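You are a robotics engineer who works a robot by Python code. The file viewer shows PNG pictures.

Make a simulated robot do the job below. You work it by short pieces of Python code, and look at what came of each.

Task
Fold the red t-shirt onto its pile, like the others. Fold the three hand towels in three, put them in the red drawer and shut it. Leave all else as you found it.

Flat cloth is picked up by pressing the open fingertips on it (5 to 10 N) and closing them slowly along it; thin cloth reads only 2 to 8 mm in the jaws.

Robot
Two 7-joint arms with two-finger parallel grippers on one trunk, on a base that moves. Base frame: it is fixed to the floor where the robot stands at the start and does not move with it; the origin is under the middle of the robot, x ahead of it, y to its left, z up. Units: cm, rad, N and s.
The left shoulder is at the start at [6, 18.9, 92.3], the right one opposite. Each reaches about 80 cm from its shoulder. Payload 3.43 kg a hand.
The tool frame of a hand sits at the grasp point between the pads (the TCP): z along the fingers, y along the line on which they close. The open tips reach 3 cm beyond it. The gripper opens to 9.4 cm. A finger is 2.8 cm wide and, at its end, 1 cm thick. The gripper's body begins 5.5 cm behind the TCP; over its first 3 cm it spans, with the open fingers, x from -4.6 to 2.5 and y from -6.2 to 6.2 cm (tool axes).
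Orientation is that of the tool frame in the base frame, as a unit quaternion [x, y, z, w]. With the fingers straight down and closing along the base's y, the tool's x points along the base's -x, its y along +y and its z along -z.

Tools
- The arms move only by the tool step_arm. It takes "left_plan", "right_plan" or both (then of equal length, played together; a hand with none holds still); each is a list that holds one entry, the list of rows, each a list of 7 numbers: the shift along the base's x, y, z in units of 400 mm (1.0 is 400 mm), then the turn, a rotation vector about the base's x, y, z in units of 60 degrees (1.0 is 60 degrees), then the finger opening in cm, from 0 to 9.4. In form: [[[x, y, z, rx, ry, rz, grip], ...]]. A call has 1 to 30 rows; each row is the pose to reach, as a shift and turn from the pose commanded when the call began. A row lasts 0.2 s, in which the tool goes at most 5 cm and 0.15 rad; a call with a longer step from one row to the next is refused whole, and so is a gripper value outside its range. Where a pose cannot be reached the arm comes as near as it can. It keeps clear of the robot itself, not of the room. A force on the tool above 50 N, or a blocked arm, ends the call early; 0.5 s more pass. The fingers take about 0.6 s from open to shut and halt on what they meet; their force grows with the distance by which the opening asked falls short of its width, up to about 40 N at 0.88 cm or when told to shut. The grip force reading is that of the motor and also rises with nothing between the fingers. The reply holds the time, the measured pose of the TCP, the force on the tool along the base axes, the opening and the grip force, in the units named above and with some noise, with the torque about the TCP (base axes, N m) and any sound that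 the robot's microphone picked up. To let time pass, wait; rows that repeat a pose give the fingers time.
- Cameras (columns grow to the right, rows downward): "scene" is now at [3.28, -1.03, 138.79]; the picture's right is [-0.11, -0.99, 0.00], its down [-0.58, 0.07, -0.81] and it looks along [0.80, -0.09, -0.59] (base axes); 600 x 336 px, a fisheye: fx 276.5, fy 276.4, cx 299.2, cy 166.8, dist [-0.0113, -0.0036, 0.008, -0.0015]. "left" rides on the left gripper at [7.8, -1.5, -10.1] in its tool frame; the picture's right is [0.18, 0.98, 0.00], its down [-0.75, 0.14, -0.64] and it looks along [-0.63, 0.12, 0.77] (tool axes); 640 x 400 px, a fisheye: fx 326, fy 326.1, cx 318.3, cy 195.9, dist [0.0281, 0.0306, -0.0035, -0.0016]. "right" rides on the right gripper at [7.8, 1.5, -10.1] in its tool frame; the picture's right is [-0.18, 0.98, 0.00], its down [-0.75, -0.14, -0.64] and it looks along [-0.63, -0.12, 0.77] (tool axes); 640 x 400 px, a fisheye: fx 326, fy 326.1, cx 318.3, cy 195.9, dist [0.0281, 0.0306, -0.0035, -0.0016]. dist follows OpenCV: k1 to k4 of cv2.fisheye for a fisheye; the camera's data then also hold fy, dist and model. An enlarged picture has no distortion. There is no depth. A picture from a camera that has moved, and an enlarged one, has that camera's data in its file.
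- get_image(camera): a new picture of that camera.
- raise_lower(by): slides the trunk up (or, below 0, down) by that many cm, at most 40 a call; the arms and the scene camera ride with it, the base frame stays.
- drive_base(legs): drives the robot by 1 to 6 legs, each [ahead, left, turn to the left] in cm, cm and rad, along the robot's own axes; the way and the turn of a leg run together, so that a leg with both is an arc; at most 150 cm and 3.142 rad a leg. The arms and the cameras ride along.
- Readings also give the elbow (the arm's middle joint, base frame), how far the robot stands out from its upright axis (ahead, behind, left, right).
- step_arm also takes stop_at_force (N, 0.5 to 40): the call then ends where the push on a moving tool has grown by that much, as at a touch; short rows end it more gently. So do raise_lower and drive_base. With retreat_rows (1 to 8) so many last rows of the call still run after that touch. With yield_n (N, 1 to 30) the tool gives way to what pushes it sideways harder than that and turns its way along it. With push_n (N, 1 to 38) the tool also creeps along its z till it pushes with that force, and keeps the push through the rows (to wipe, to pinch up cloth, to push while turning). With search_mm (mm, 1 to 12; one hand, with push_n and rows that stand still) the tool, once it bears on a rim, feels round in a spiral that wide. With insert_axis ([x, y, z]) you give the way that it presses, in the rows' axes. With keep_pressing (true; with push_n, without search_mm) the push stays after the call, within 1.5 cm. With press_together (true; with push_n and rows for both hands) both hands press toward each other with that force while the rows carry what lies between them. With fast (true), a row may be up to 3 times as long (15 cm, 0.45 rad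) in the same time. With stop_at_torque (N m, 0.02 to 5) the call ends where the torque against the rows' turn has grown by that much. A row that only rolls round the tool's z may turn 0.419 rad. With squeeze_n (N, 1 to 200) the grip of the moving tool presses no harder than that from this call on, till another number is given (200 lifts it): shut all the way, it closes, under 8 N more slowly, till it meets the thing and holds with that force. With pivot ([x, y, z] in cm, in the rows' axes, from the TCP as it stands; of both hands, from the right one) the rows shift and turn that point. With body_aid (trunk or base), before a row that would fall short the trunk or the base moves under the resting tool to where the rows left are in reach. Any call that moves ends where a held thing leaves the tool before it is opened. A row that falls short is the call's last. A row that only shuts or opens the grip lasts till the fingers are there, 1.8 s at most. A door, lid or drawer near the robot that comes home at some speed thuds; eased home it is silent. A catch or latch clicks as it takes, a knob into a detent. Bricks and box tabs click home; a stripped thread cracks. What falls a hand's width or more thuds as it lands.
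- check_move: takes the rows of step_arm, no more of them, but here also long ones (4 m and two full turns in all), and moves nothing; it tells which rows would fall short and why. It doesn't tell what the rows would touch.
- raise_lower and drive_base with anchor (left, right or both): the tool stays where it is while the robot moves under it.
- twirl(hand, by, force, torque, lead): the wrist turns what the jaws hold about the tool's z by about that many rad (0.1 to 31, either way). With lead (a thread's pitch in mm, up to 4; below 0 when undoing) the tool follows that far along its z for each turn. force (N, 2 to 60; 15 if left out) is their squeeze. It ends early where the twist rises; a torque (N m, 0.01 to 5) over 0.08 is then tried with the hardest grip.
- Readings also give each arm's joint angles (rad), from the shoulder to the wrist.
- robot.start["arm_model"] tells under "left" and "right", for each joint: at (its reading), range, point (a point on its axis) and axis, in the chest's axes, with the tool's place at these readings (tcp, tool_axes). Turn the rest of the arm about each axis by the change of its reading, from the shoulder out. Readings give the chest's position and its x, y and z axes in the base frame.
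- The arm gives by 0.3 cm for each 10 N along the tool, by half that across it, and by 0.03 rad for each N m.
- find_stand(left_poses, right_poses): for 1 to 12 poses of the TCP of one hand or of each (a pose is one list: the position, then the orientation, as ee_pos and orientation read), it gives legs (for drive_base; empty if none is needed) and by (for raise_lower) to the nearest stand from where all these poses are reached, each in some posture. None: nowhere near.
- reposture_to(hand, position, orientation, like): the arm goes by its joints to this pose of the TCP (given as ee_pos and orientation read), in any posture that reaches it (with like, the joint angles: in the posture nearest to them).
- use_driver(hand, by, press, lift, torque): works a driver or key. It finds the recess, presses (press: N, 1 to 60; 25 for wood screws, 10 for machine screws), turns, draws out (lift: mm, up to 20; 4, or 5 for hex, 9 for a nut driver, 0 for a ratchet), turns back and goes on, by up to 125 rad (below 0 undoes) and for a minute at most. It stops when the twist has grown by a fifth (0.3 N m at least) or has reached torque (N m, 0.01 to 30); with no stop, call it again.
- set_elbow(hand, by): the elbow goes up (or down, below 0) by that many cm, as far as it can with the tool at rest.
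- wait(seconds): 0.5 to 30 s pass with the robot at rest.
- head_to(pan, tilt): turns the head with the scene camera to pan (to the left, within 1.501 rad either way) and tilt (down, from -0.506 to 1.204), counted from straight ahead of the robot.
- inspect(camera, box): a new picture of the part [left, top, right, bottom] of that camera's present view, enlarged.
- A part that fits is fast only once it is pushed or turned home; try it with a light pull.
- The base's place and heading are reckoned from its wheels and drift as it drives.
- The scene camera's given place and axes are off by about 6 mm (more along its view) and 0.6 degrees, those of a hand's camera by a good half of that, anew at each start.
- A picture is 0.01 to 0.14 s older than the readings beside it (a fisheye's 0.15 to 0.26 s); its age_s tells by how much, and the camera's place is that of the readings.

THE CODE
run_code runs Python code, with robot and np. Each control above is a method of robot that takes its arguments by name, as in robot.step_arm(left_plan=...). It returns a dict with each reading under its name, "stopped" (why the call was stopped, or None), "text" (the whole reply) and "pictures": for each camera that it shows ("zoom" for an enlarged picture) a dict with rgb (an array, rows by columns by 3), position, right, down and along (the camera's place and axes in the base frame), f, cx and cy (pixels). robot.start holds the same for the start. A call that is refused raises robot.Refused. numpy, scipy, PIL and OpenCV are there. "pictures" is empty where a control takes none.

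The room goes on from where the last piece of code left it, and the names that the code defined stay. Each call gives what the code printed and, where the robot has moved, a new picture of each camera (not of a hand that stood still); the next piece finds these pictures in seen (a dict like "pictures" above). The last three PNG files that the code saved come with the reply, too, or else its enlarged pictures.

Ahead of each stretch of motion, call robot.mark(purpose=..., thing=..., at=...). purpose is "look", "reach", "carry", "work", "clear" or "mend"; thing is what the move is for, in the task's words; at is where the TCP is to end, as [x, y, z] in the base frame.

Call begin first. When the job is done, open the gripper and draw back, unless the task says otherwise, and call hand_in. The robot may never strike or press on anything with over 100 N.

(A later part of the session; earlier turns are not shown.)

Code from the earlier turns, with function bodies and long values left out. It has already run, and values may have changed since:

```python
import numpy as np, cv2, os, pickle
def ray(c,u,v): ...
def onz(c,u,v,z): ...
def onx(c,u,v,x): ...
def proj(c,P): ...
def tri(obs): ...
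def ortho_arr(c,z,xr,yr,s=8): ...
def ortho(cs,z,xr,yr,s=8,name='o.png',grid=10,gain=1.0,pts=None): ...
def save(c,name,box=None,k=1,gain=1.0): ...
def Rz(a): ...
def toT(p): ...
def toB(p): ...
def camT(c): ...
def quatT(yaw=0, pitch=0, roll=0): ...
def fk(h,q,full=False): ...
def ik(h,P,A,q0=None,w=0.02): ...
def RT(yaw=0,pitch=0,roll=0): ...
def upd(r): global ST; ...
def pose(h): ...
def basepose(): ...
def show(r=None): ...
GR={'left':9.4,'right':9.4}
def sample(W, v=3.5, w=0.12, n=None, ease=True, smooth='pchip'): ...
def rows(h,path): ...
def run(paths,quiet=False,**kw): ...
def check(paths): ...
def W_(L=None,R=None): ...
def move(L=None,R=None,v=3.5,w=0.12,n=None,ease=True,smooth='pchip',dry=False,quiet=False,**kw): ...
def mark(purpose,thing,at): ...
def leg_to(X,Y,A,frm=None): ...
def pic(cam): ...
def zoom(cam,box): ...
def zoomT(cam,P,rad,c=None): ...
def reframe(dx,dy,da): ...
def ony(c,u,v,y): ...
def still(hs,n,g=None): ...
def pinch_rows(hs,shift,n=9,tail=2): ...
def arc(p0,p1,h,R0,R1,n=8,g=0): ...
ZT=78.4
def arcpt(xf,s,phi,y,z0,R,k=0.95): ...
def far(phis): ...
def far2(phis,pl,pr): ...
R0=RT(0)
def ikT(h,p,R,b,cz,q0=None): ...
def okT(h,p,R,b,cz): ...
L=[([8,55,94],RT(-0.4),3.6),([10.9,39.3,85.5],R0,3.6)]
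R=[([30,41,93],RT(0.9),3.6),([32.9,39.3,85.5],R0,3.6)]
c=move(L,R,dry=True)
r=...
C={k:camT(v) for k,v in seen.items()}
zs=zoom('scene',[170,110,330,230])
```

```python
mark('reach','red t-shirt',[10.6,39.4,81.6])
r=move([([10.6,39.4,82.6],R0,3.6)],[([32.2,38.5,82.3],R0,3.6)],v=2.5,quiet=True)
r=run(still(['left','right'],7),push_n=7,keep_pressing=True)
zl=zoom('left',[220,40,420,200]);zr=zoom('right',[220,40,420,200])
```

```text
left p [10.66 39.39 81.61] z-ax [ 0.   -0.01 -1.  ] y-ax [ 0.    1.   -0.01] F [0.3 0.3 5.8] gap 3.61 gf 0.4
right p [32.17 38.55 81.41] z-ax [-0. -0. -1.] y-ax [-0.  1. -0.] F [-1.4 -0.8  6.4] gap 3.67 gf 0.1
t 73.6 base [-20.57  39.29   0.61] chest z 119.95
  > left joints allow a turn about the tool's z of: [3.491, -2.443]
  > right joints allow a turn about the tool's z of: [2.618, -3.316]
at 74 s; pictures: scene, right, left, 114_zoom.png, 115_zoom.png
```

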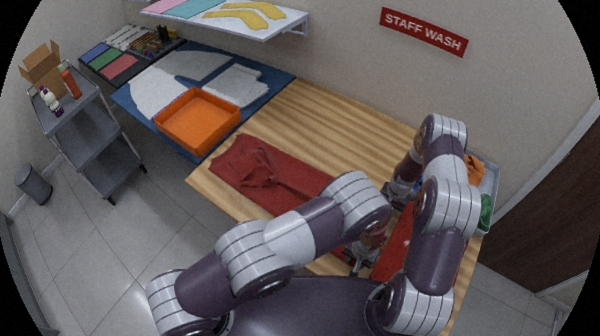

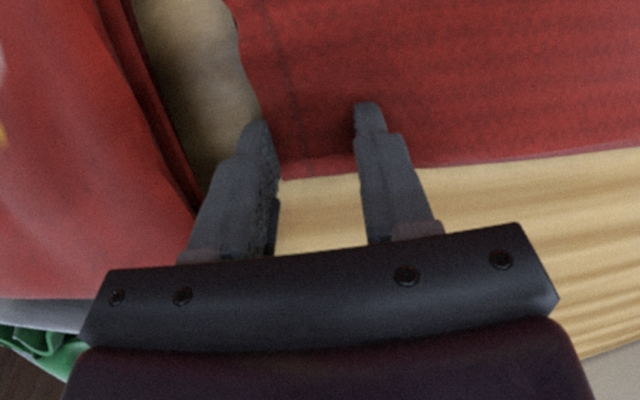

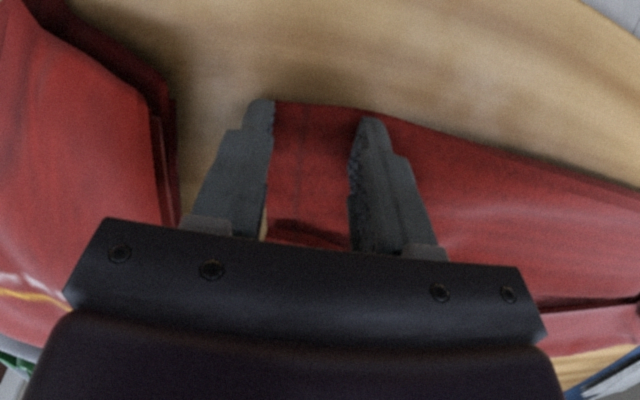

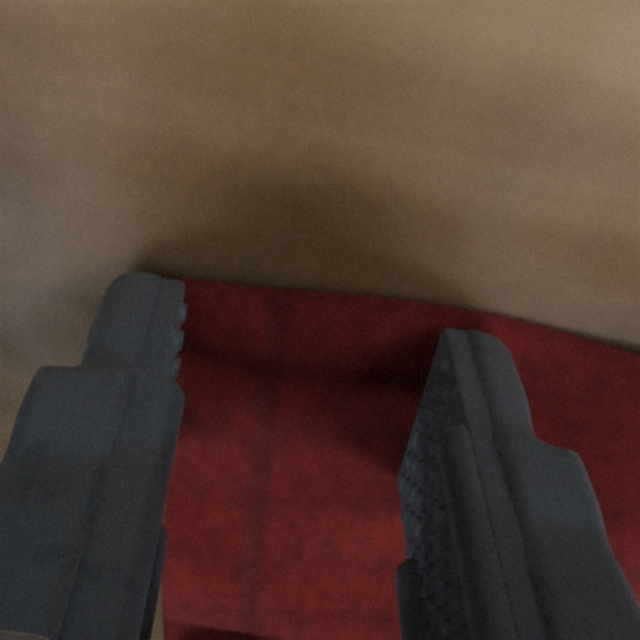

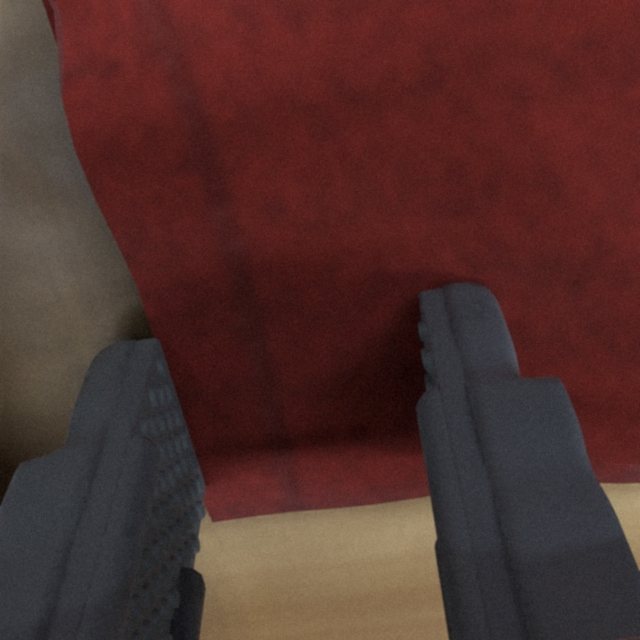

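```python
mark('work','red t-shirt',[11.3,101,83])
r=run(pinch_rows(['left','right'],{'left':[0,1.4,0],'right':[0,1.4,0]},n=8,tail=2),push_n=7)
GR['left']=GR['right']=0
zl=zoom('left',[240,50,400,180]);zr=zoom('right',[240,50,400,180])
```

```text
left p [10.71 40.7  81.56] z-ax [ 0.   -0.01 -1.  ] y-ax [-0.    1.   -0.01] F [ 0.  -2.   6.9] gap 0.84 gf 13.8
right p [32.21 39.89 81.33] z-ax [ 0. -0. -1.] y-ax [ 0.  1. -0.] F [-1.1 -0.9  7.4] gap 0.21 gf 40.8
t 76.3 base [-20.57  39.29   0.61] chest z 119.94
  > left joints allow a turn about the tool's z of: [3.491, -2.618]
  > right joints allow a turn about the tool's z of: [2.618, -3.316]
at 76 s; pictures: scene, right, left, 118_zoom.png, 119_zoom.png
```

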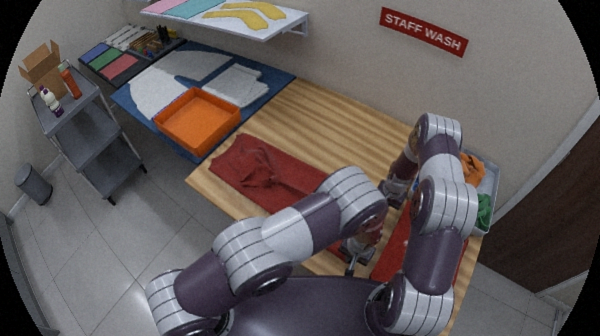

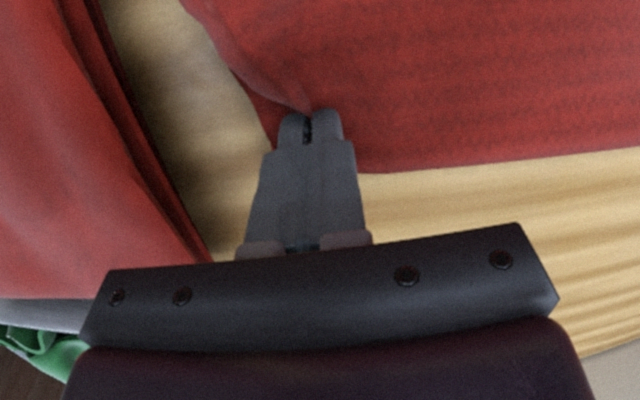

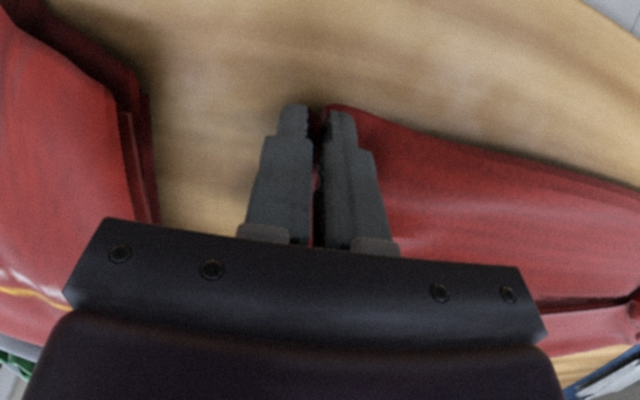

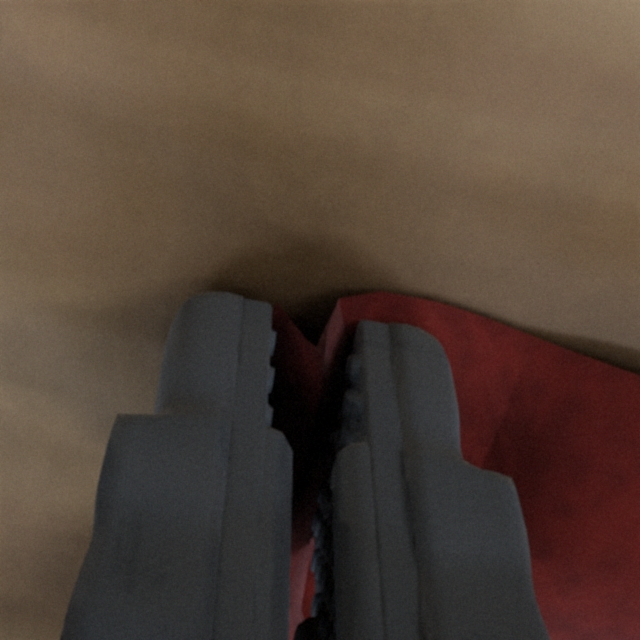

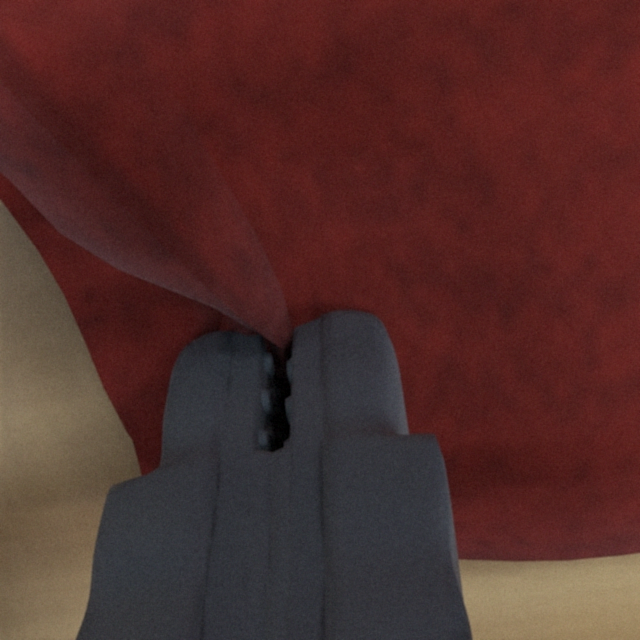

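```python
mark('mend','red t-shirt',[32.3,39.3,81.4])
r=move(None,[([32.2,39.9,82.2],R0,1.5),([32.3,39.2,82.4],R0,4.2)],n=4,ease=False,quiet=True)
r=run(still(['right'],7),push_n=8,keep_pressing=True)
zr=zoom('right',[220,40,420,200])
```

```text
left p [10.73 40.72 81.56] z-ax [ 0. -0. -1.] y-ax [-0.  1. -0.] F [ 0.3 -1.4  7.2] gap 0.84 gf 14.2
right p [32.23 39.24 81.29] z-ax [ 0.  0. -1.] y-ax [0. 1. 0.] F [-0.9 -0.6  7.6] gap 4.2 gf 0.0
t 79.1 base [-20.57  39.29   0.61] chest z 119.93
  > right joints allow a turn about the tool's z of: [2.618, -3.316]
at 79 s; pictures: scene, right, 123_zoom.png
```

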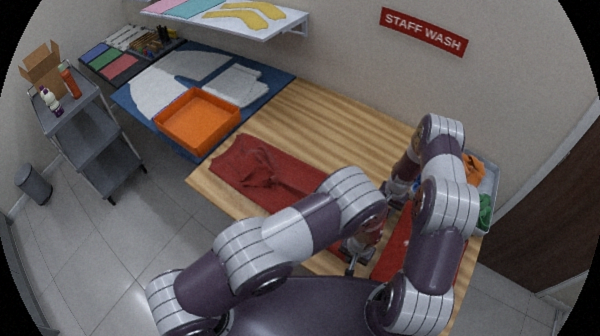

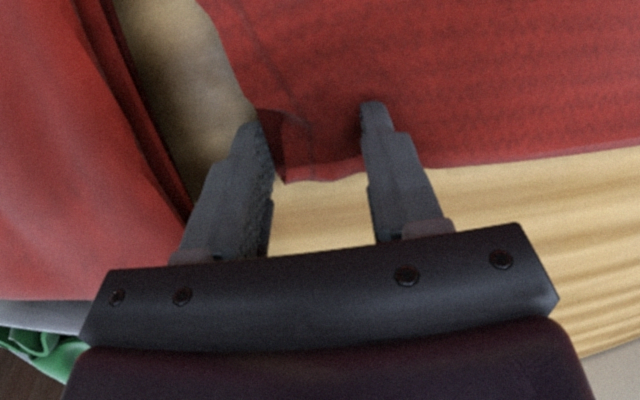

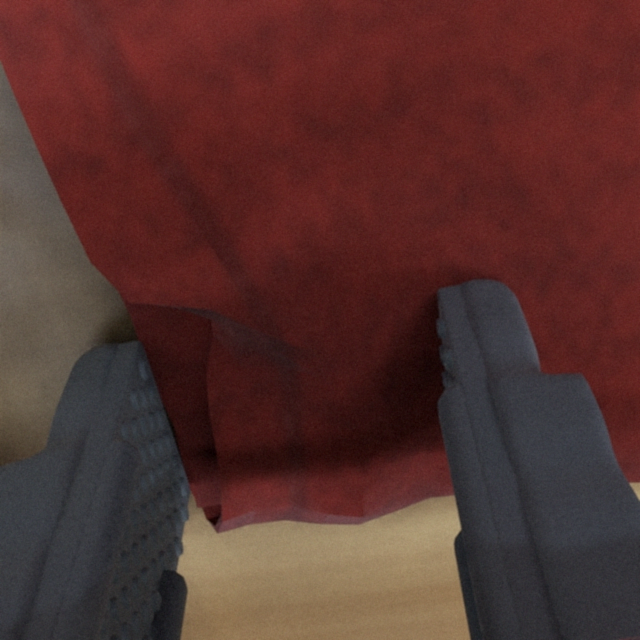

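```python
r=move(None,[([32.3,39.5,82.1],R0,4.2),([32.3,40.1,82.1],R0,4.2)],n=3,ease=False,quiet=True)
P=still(['right'],6)
p=pose('right')[0]
P['right']+=[(p+np.array([0,1.6,0])*min(1,(i+1)/9),R0,4.2*max(0,1-(i+1)/9)) for i in range(11)]
r=run(P,push_n=8)
GR['right']=0
zr=zoom('right',[240,50,400,180])
```

```text
left p [10.73 40.72 81.56] z-ax [ 0. -0. -1.] y-ax [-0.  1. -0.] F [ 0.4 -1.2  7. ] gap 0.84 gf 13.9
right p [32.35 41.61 81.31] z-ax [-0.  0. -1.] y-ax [-0.  1.  0.] F [-0.3 -2.   8.2] gap 0.8 gf 13.7
t 83.8 base [-20.57  39.29   0.61] chest z 119.94
  > right joints allow a turn about the tool's z of: [2.618, -3.316]
at 84 s; pictures: scene, right, 127_zoom.png
```

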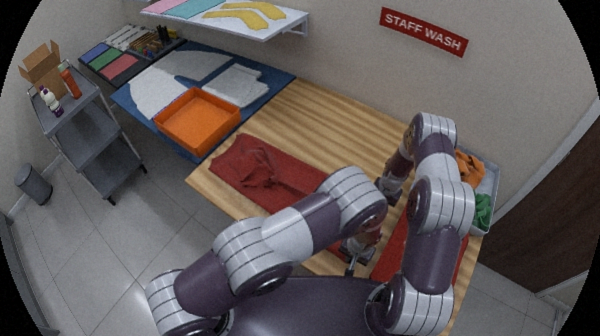

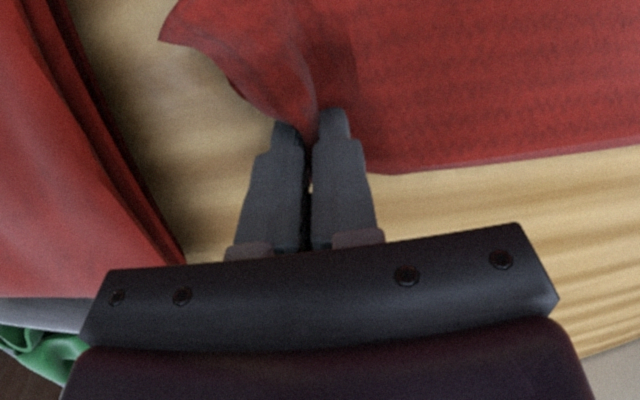

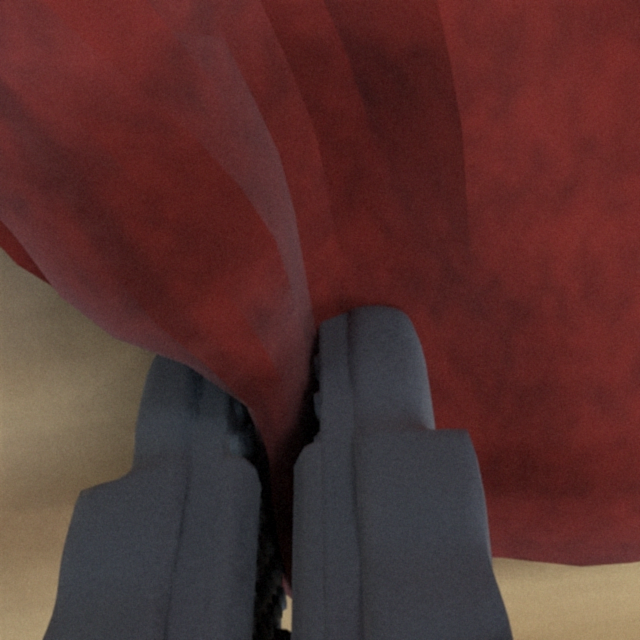

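```python
mark('work','red t-shirt',[11.3,98,84])
L=[([10.7,41.5,85.5],R0,0),([10.7,44,92.5],R0,0),([10.7,47.5,98.5],R0,0)]
R=[([32.35,42.3,85.3],R0,0),([32.35,44.4,92.3],R0,0),([32.35,47.4,98.0],R0,0)]
c=move(L,R,v=2.8,dry=True)
if 'every row' in c['text']:
    r=move(L,R,v=2.8)
```

```text
9 rows: every row is in reach
left p [10.62 47.54 98.34] z-ax [-0.    0.01 -1.  ] y-ax [0.   1.   0.01] F [ 0.5  0.2 -0.2] gap 0.84 gf 13.8
right p [32.36 47.45 97.73] z-ax [-0.01  0.   -1.  ] y-ax [0. 1. 0.] F [-0.1 -0.4 -0.7] gap 0.8 gf 13.7
t 86.1 base [-20.57  39.29   0.61] chest z 119.93
  > left joints allow a turn about the tool's z of: [3.316, -2.618]
  > right joints allow a turn about the tool's z of: [2.443, -3.491]
at 86 s; pictures: scene, right, left
```

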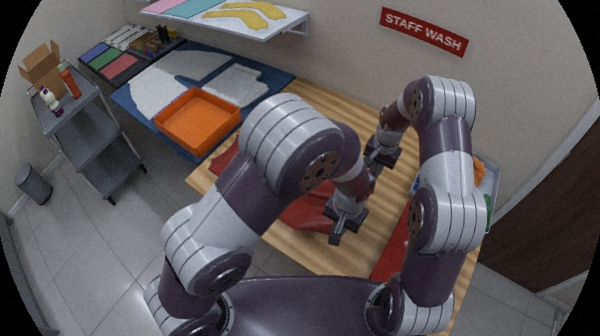

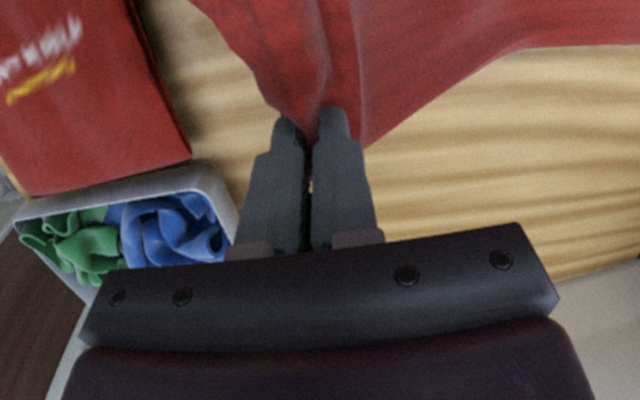

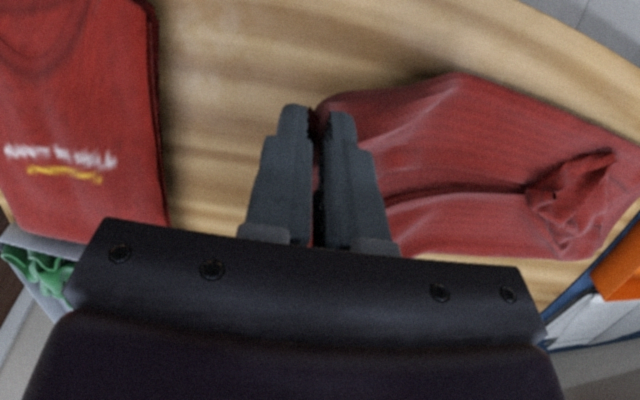

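```python
b=basepose()
r=upd(robot.drive_base(legs=[leg_to(b[0],b[1]+33,b[2])])); show(r)
zs=zoom('scene',[200,130,420,300])
```

```text
left p [10.71 80.91 98.26] z-ax [-0.01 -0.   -1.  ] y-ax [ 0.01  1.   -0.  ] F [0.3 0.4 0. ] gap 0.84 gf 13.9
right p [32.43 80.73 97.72] z-ax [-0.01 -0.   -1.  ] y-ax [ 0.01  1.   -0.  ] F [-0.4  0.  -0.4] gap 0.8 gf 13.6
t 88.9 base [-20.89  72.32   0.6 ] chest z 119.91
at 89 s; pictures: scene, right, left, 133_zoom.png
```

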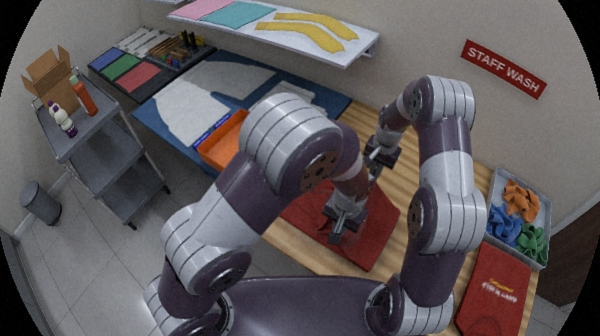

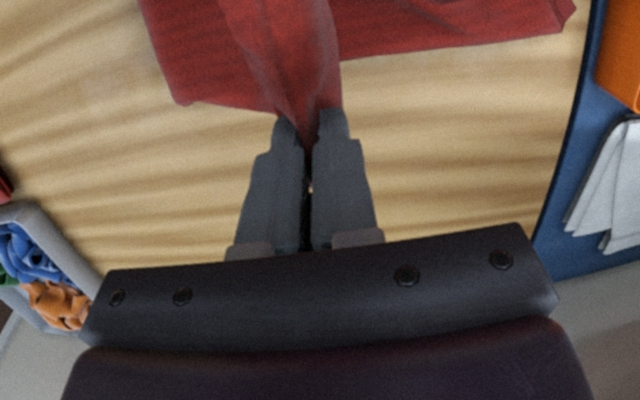

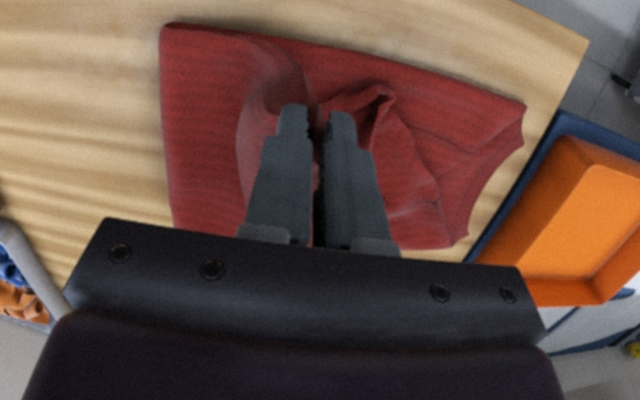

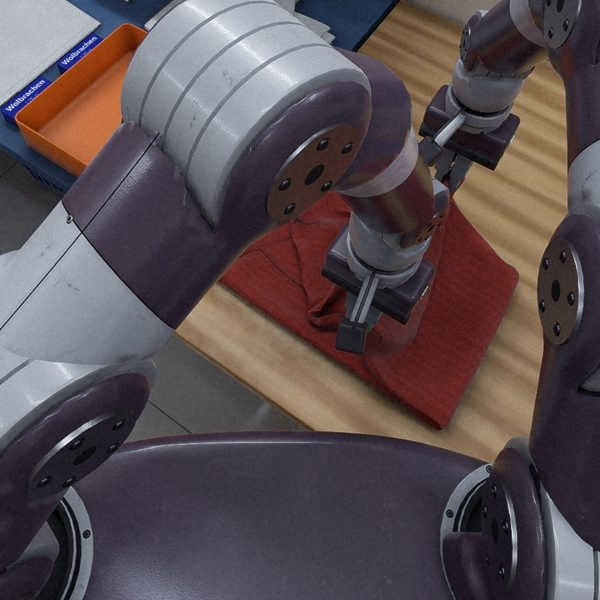

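```python
C={k:camT(v) for k,v in seen.items()}
for n,c,u,v in [('fold near',C['left'],161,28),('fold far L',C['left'],174,228),('fold far R',C['right'],178,103),('fold near S',zs,441,428),('fold far S',zs,517,270)]: print(n,onz(c,u,v,79.3))
for n,c,u,v in [('near shoulder',C['left'],526,106),('near collar',C['left'],523,144),('far collar',C['left'],467,234),('far shoulder',C['left'],452,247),('far shoulder R',C['right'],562,31),('far collar R',C['right'],577,6),('table corner',C['left'],588,41)]: print(n,onz(c,u,v,78.6))
L=[([11,89.5,92.5],RT(0,0,-0.08),0),([11.3,98,84.0],RT(0,0,-0.15),0)]
R=[([32.3,89,92],RT(0,0,-0.08),0),([32.1,97.1,83.8],RT(0,0,-0.15),0)]
c=move(L,R,v=2.8,dry=True)
```

```text
fold near [ 9.65 66.21 79.3 ]
fold far L [35.44 65.6  79.3 ]
fold far R [33.47 66.18 79.3 ]
fold near S [ 9.45 66.89 79.3 ]
fold far S [35.24 67.28 79.3 ]
near shoulder [ 10.56 104.06  78.6 ]
near collar [ 15.07 106.3   78.6 ]
far collar [ 30.29 105.87  78.6 ]
far shoulder [ 33.18 104.8   78.6 ]
far shoulder R [ 32.17 104.96  78.6 ]
far collar R [ 29.62 106.55  78.6 ]
table corner [  1.24 108.24  78.6 ]
10 rows: every row is in reach
at 89 s; pictures: scene
```

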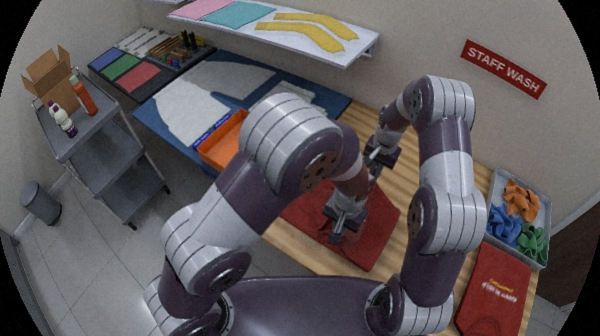

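```python
L=[([11,89.8,92.5],RT(0,0,-0.08),0),([11.2,98.6,84.0],RT(0,0,-0.15),0)]
R=[([32.6,89.3,92],RT(0,0,-0.08),0),([32.8,97.6,83.8],RT(0,0,-0.15),0)]
r=move(L,R,v=2.5)
C={k:pic(k) for k in ('scene','left','right')}
ortho(C['scene'],79.5,(-5,50),(60,115),s=14,name='a.png',gain=1.5,grid=5)
```

```text
left p [11.17 98.62 84.03] z-ax [ 0.   -0.14 -0.99] y-ax [ 0.    0.99 -0.14] F [ 0.2 -0.4 -0.1] gap 0.84 gf 13.4
right p [32.68 97.03 84.19] z-ax [ 0.01 -0.15 -0.99] y-ax [ 0.    0.99 -0.15] F [ 0.   0.  -0.2] gap 0.78 gf 13.8
t 92.8 base [-20.89  72.33   0.6 ] chest z 119.83
  > right hand out of reach, approached as far as the arm can: row 12 (row 12: joint 6 at its end (1 is at the shoulder); short by 0.6 cm and 0.0 rad)
  > left joints allow a turn about the tool's z of: [2.443, -3.84]
  > right joints allow a turn about the tool's z of: [2.094, -3.84]
at 94 s; pictures: scene, right, left, a.png
```

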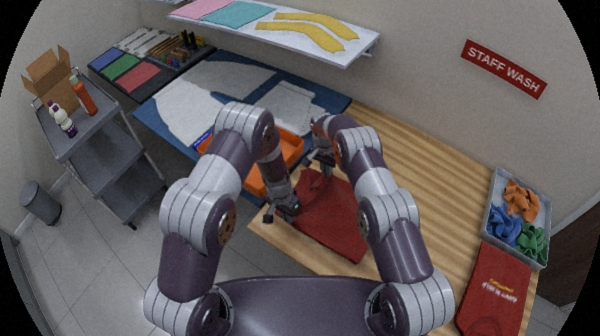

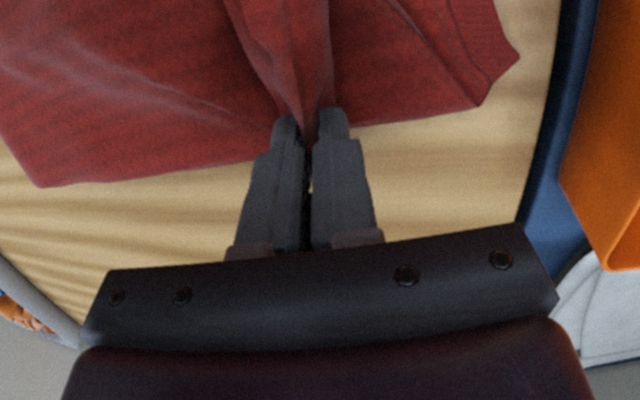

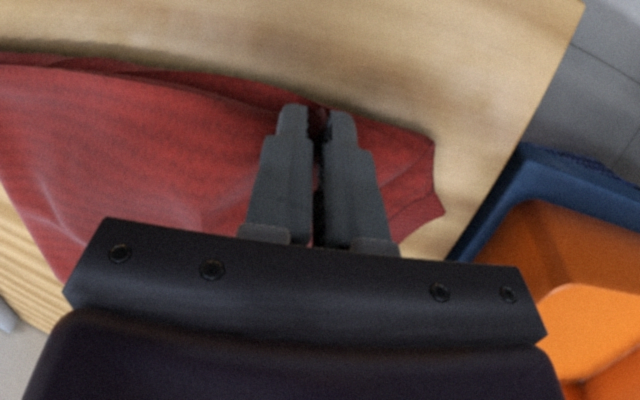

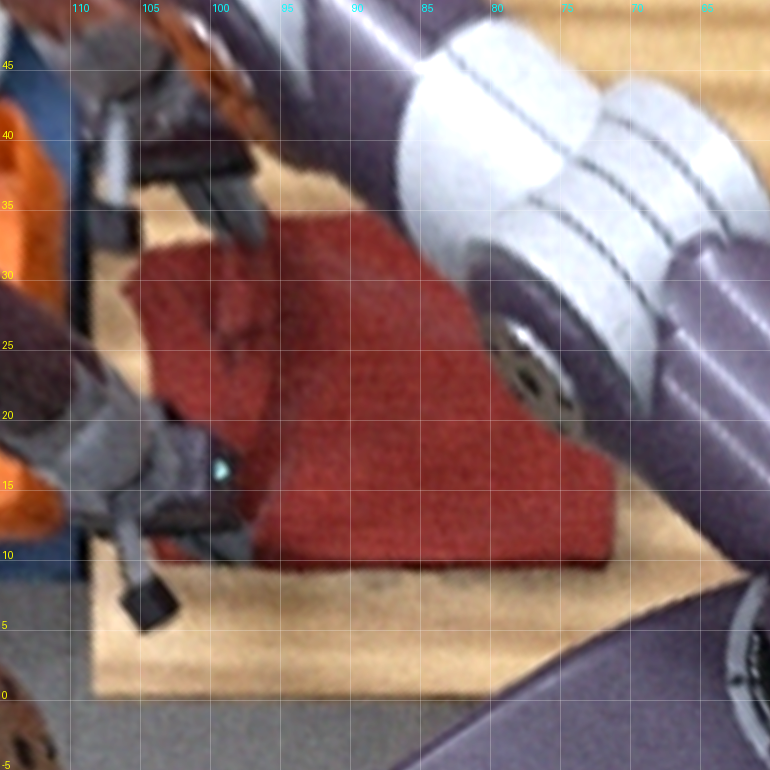

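```python
mark('clear','red t-shirt',[12,101.5,87])
L=[([11.2,99.8,83.8],RT(0,0,-0.08),3),([11.2,101.5,84.6],R0,3.6),([11.8,102,87],R0,4.5)]
R=[([32.7,98.2,83.7],RT(0,0,-0.04),3),([32.6,100,84.5],RT(0,0,0.05),3.6),([31.2,100.3,87],RT(0,0,0.05),4.5)]
c=move(L,R,v=1.5,dry=True)
if 'every row' in c['text']:
    r=move(L,R,v=1.5)
    zs=zoom('scene',[250,150,380,270])
```

```text
7 rows: every row is in reach
left p [ 11.76 101.85  86.98] z-ax [-0.   -0.01 -1.  ] y-ax [ 0.    1.   -0.01] F [0.4 0.2 0. ] gap 4.39 gf 0.0
right p [ 31.17 100.37  87.  ] z-ax [-0.    0.05 -1.  ] y-ax [0.   1.   0.05] F [ 0.2  0.1 -0.2] gap 4.43 gf 0.1
t 97.8 base [-20.89  72.33   0.6 ] chest z 119.83
  > left joints allow a turn about the tool's z of: [2.618, -3.316]
  > right joints allow a turn about the tool's z of: [2.094, -3.665]
at 98 s; pictures: scene, right, left, 144_zoom.png
```

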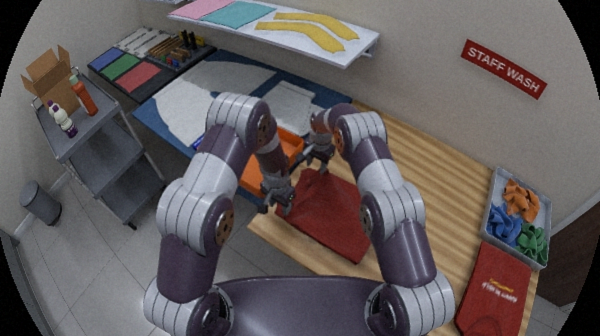

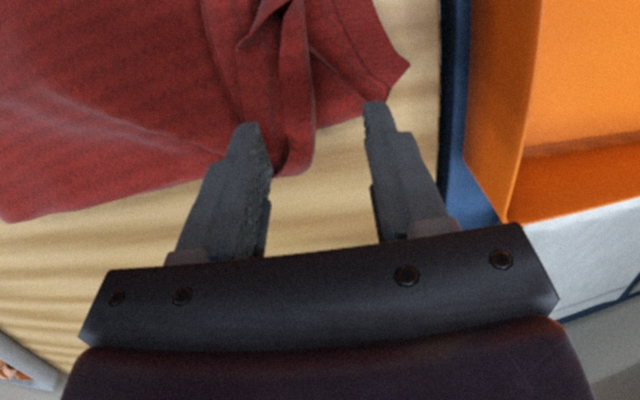

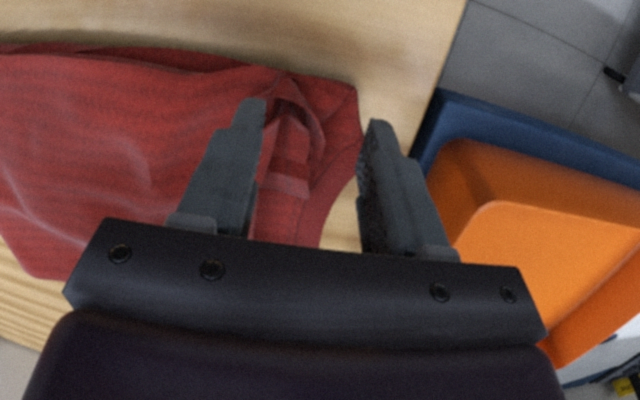

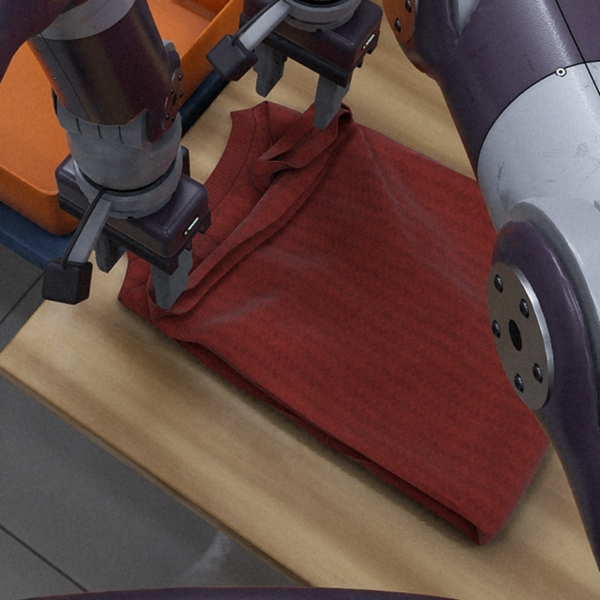

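```python
za=zoom('left',[200,40,400,260]);zb=zoom('right',[180,0,430,210])
zs=zoom('scene',[262,160,345,235])
ortho(zs,80,(5,40),(85,112),s=22,name='a.png',gain=1.8,grid=2)
save(za,'b.png',gain=1.5);save(zb,'c.png',gain=1.5)
```

```text
at 98 s; pictures: a.png, b.png, c.png
```

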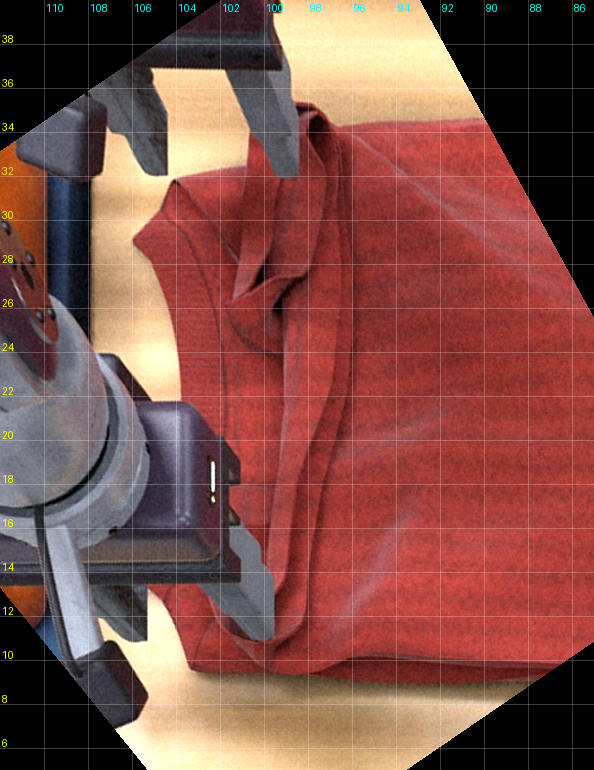

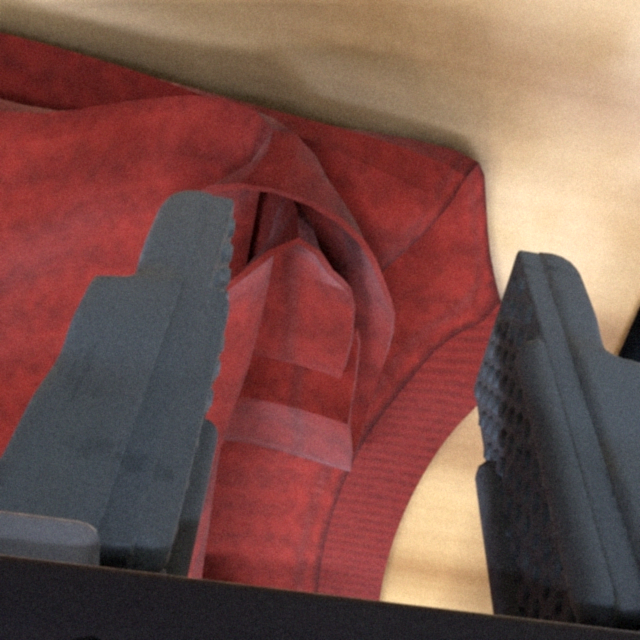

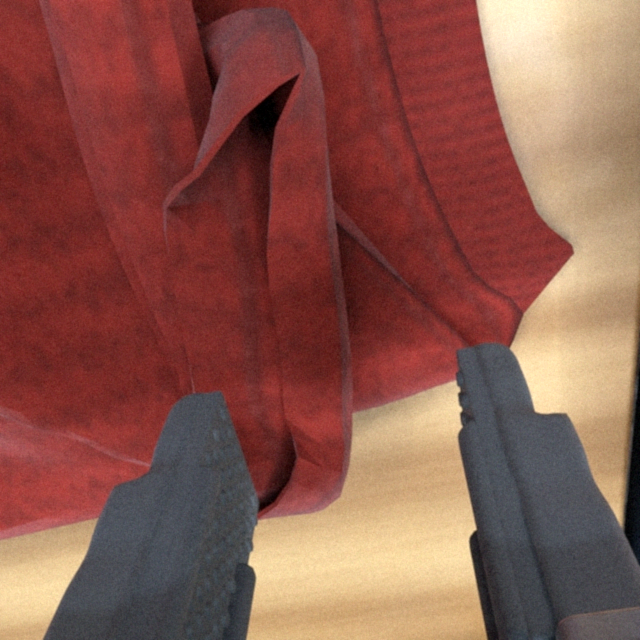

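```python
RP=RT(0,0,0.1)
mark('reach','red t-shirt',[11.6,72.8,85.5])
L=[([11.7,88,89],RT(0,0,0.05),4.5),([11.6,72.8,85.8],RP,4.5)]
R=[([32,87,89],RT(0,0,0.08),4.5),([32.5,72.8,85.8],RP,4.5)]
c=move(L,R,dry=True)
if 'every row' in c['text']: r=move(L,R)
```

```text
11 rows: every row is in reach
left p [11.71 72.81 85.79] z-ax [-0.    0.1  -0.99] y-ax [-0.01  0.99  0.1 ] F [0.3 0.  0.2] gap 4.39 gf 0.1
right p [32.55 72.79 85.83] z-ax [-0.    0.1  -0.99] y-ax [-0.    0.99  0.1 ] F [ 0.3  0.2 -0.2] gap 4.43 gf 0.1
t 101.1 base [-20.89  72.33   0.6 ] chest z 119.84
  > left joints allow a turn about the tool's z of: [3.665, -2.269]
  > right joints allow a turn about the tool's z of: [3.142, -2.967]
at 101 s; pictures: scene, right, left
```

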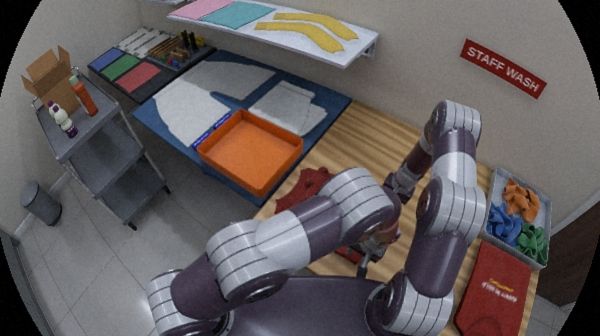

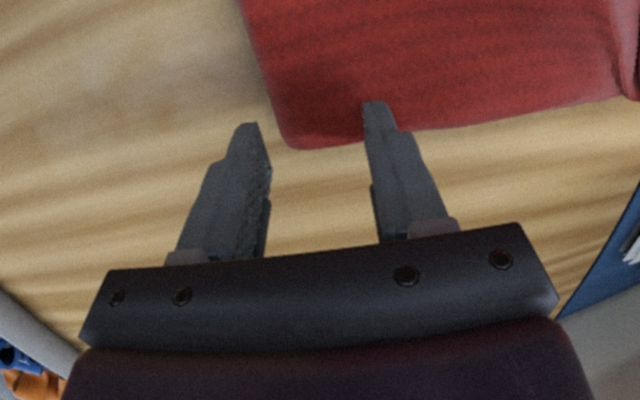

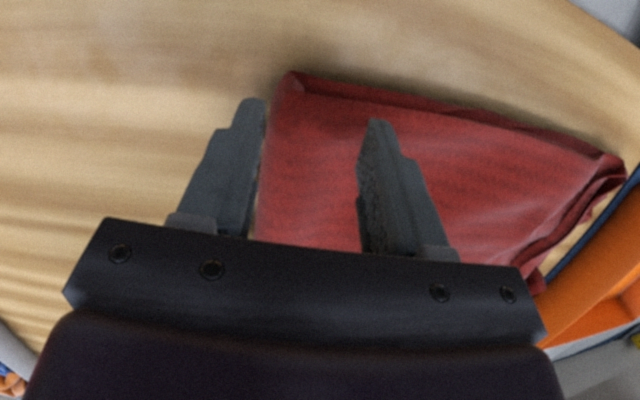

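```python
C={k:camT(v) for k,v in seen.items()}
print([onz(C['left'],u,v,79.2) for u,v in [(283,76),(268,110),(255,220),(330,80)]])
print([onz(C['right'],u,v,79.2) for u,v in [(282,139),(240,5),(310,149)]])
za=zoom('left',[230,40,400,160]);save(za,'b.png',gain=1.5)
```

```text
[array([ 9.81, 71.37, 79.2 ]), array([11.89, 70.81, 79.2 ]), array([20.45, 70.69, 79.2 ]), array([ 9.68, 73.89, 79.2 ])]
[array([33.59, 71.07, 79.2 ]), array([25.77, 70.85, 79.2 ]), array([34.66, 72.52, 79.2 ])]
at 101 s; pictures: b.png
```

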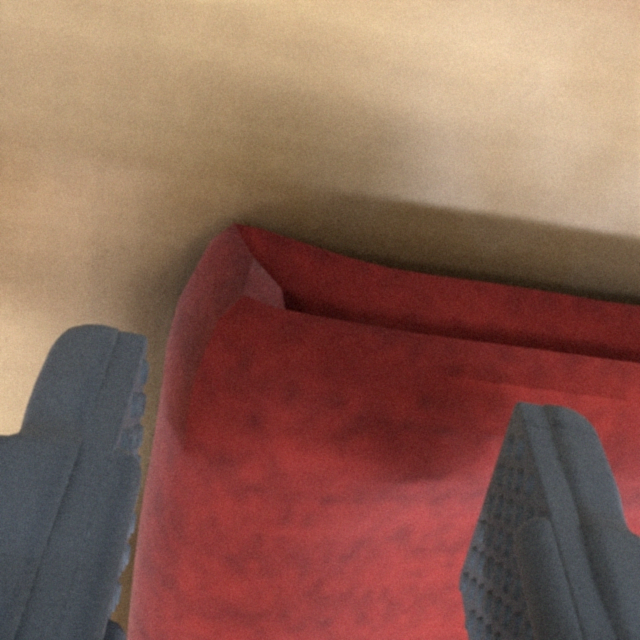

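```python
mark('reach','red t-shirt',[12,72.4,82])
r=move([([12.0,72.4,83.1],RP,4.8)],[([32.3,72.5,82.9],RP,4.8)],v=2.5,quiet=True)
r=run(still(['left','right'],8),push_n=7,keep_pressing=True)
zl=zoom('left',[220,40,420,200]);zr=zoom('right',[220,40,420,200])
```

```text
left p [11.92 72.51 81.78] z-ax [ 0.01  0.11 -0.99] y-ax [0.   0.99 0.11] F [-0.1  0.   4.1] gap 4.68 gf 0.1
right p [32.24 72.63 81.55] z-ax [ 0.   0.1 -1. ] y-ax [-0.   1.   0.1] F [ 0.1 -1.   3. ] gap 4.72 gf 0.1
t 104.3 base [-20.89  72.33   0.6 ] chest z 119.85
  > left joints allow a turn about the tool's z of: [3.665, -2.269]
  > right joints allow a turn about the tool's z of: [3.316, -2.967]
at 104 s; pictures: scene, right, left, 155_zoom.png, 156_zoom.png
```

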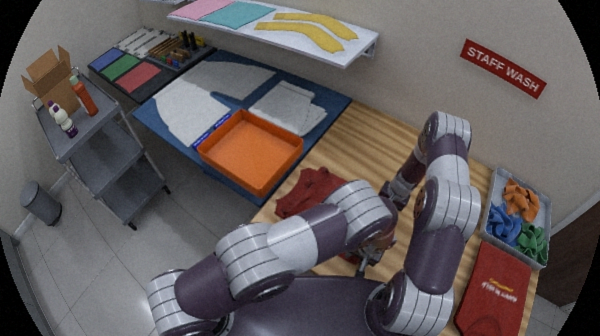

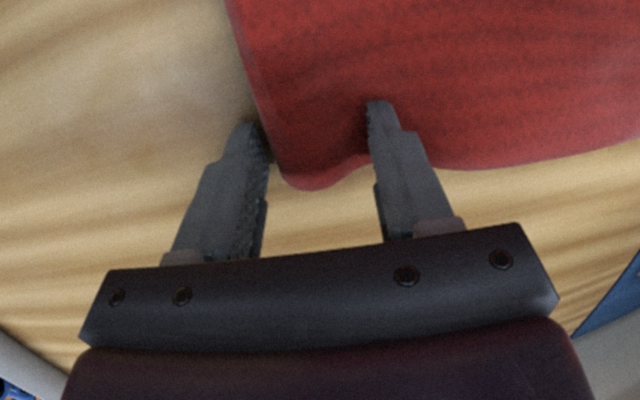

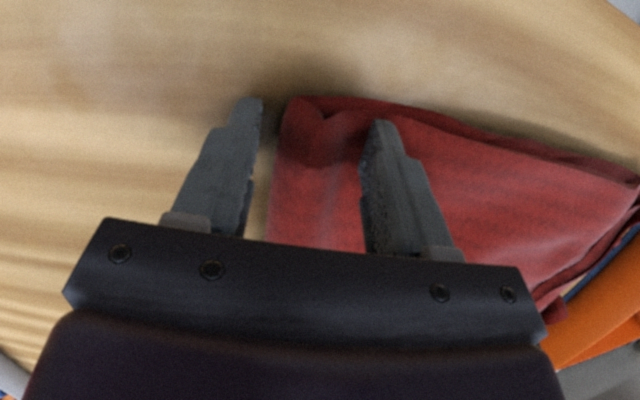

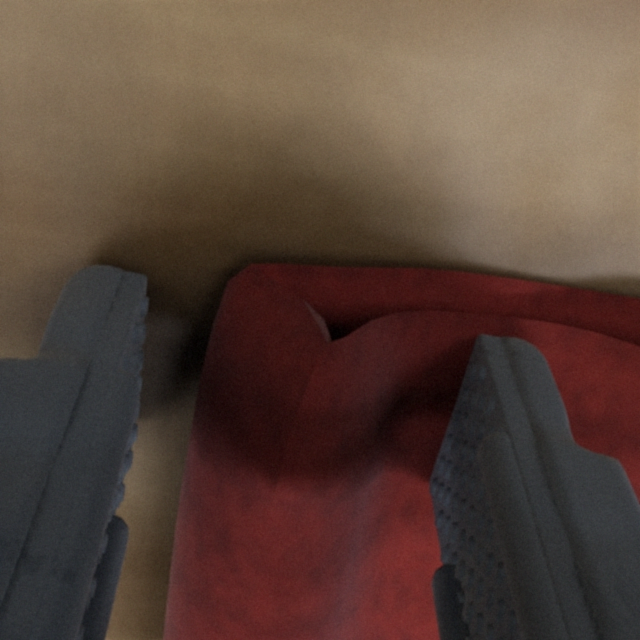

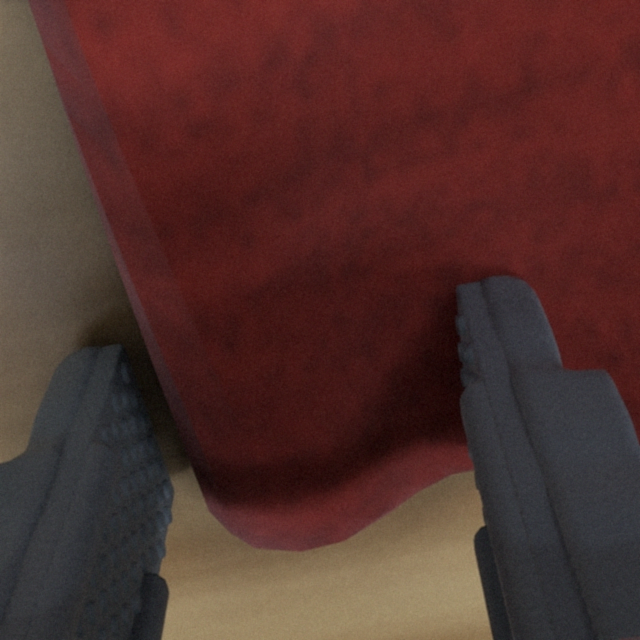

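```python
mark('work','red t-shirt',[12,73.6,81.8])
P=still(['left','right'],2);Q=pinch_rows(['left','right'],{'left':[0,1.2,0],'right':[0,1.2,0]},n=10,tail=2)
r=run({h:P[h]+Q[h] for h in P},push_n=7)
GR['left']=GR['right']=0
zl=zoom('left',[240,50,400,180]);zr=zoom('right',[240,50,400,200])
```

```text
left p [12.02 73.67 81.97] z-ax [ 0.    0.1  -0.99] y-ax [-0.    0.99  0.1 ] F [ 0.7 -1.4  5.6] gap 0.84 gf 16.6
right p [32.27 73.78 81.75] z-ax [-0.    0.1  -0.99] y-ax [-0.01  0.99  0.1 ] F [-0.9 -2.   7.2] gap 0.71 gf 36.5
t 107.8 base [-20.89  72.33   0.6 ] chest z 119.84
  > left joints allow a turn about the tool's z of: [3.665, -2.269]
  > right joints allow a turn about the tool's z of: [3.316, -2.967]
at 108 s; pictures: scene, right, left, 159_zoom.png, 160_zoom.png
```

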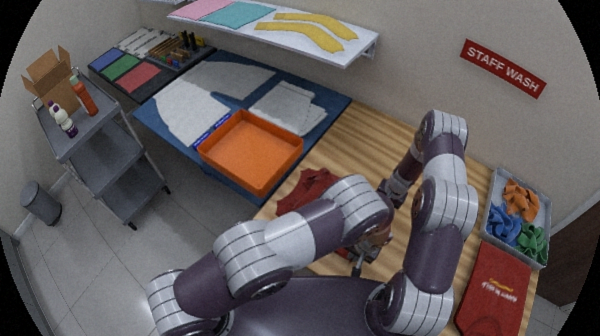

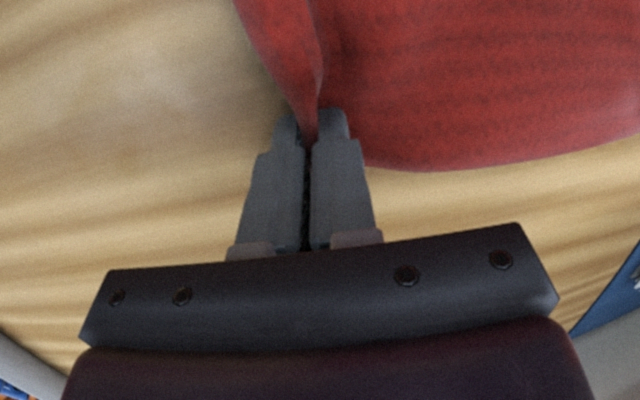

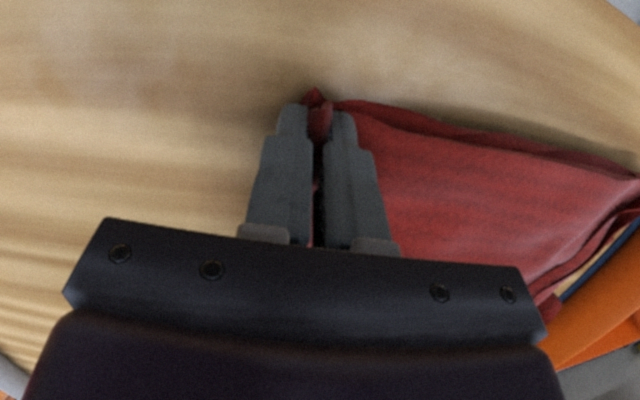

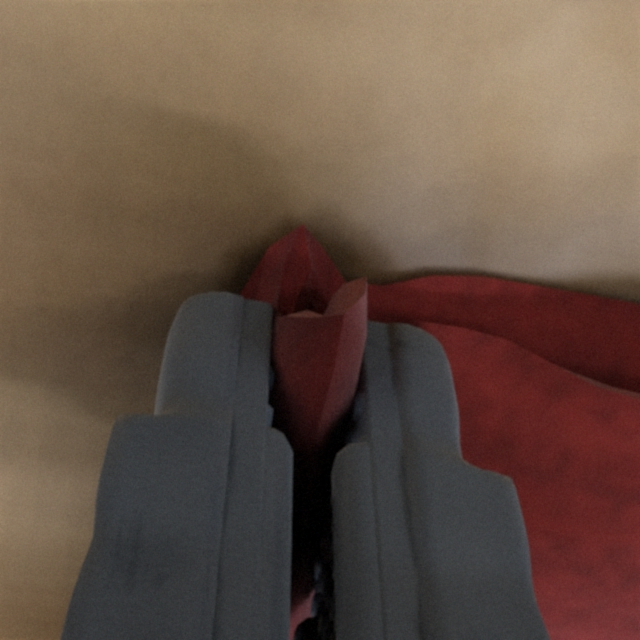

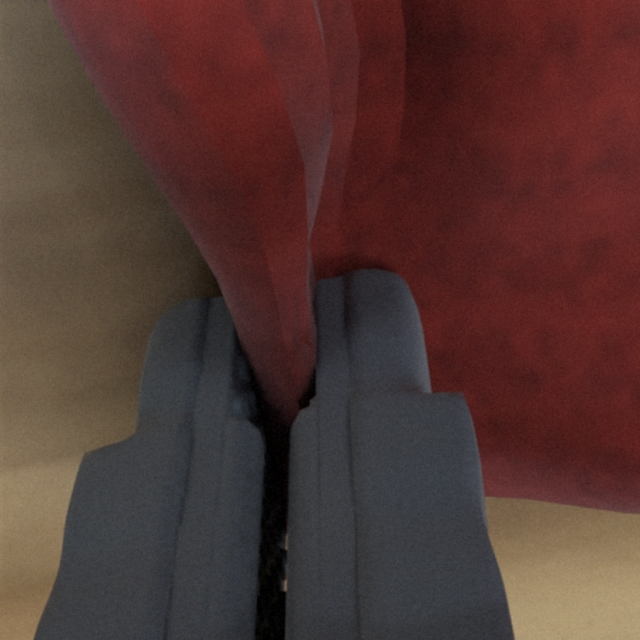

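```python
mark('carry','red t-shirt',[36,30.2,86])
L=[([12,75,86],RT(0,0,0.05),0),([12,79,93],R0,0),([12,83.5,100],R0,0)]
R=[([32.3,75,85.8],RT(0,0,0.05),0),([32.3,79,92.8],R0,0),([32.3,83.5,99.8],R0,0)]
c=move(L,R,v=2.5,dry=True)
if 'every row' in c['text']:
    r=move(L,R,v=2.5)
    if not r['stopped']:
        r=upd(robot.raise_lower(by=20)); show(r)
```

```text
11 rows: every row is in reach
left p [11.94 83.57 99.72] z-ax [-0.  0. -1.] y-ax [0. 1. 0.] F [ 0.7  0.3 -0.4] gap 0.84 gf 15.7
right p [32.32 83.56 99.54] z-ax [ 0.  0. -1.] y-ax [0.01 1.   0.  ] F [-0.5  0.4 -0.8] gap 0.69 gf 35.4
t 111.0 base [-20.89  72.33   0.6 ] chest z 119.81
  > left joints allow a turn about the tool's z of: [3.142, -2.793]
  > right joints allow a turn about the tool's z of: [2.443, -3.491]
left p [ 12.04  83.64 119.65] z-ax [-0.  0. -1.] y-ax [0. 1. 0.] F [ 0.6  0.2 -0.5] gap 0.84 gf 15.8
right p [ 32.37  83.52 119.45] z-ax [ 0.  0. -1.] y-ax [0.01 1.   0.  ] F [-0.8  0.2 -1.1] gap 0.69 gf 35.4
t 114.0 base [-20.89  72.33   0.6 ] chest z 139.89
at 114 s; pictures: scene, right, left
```

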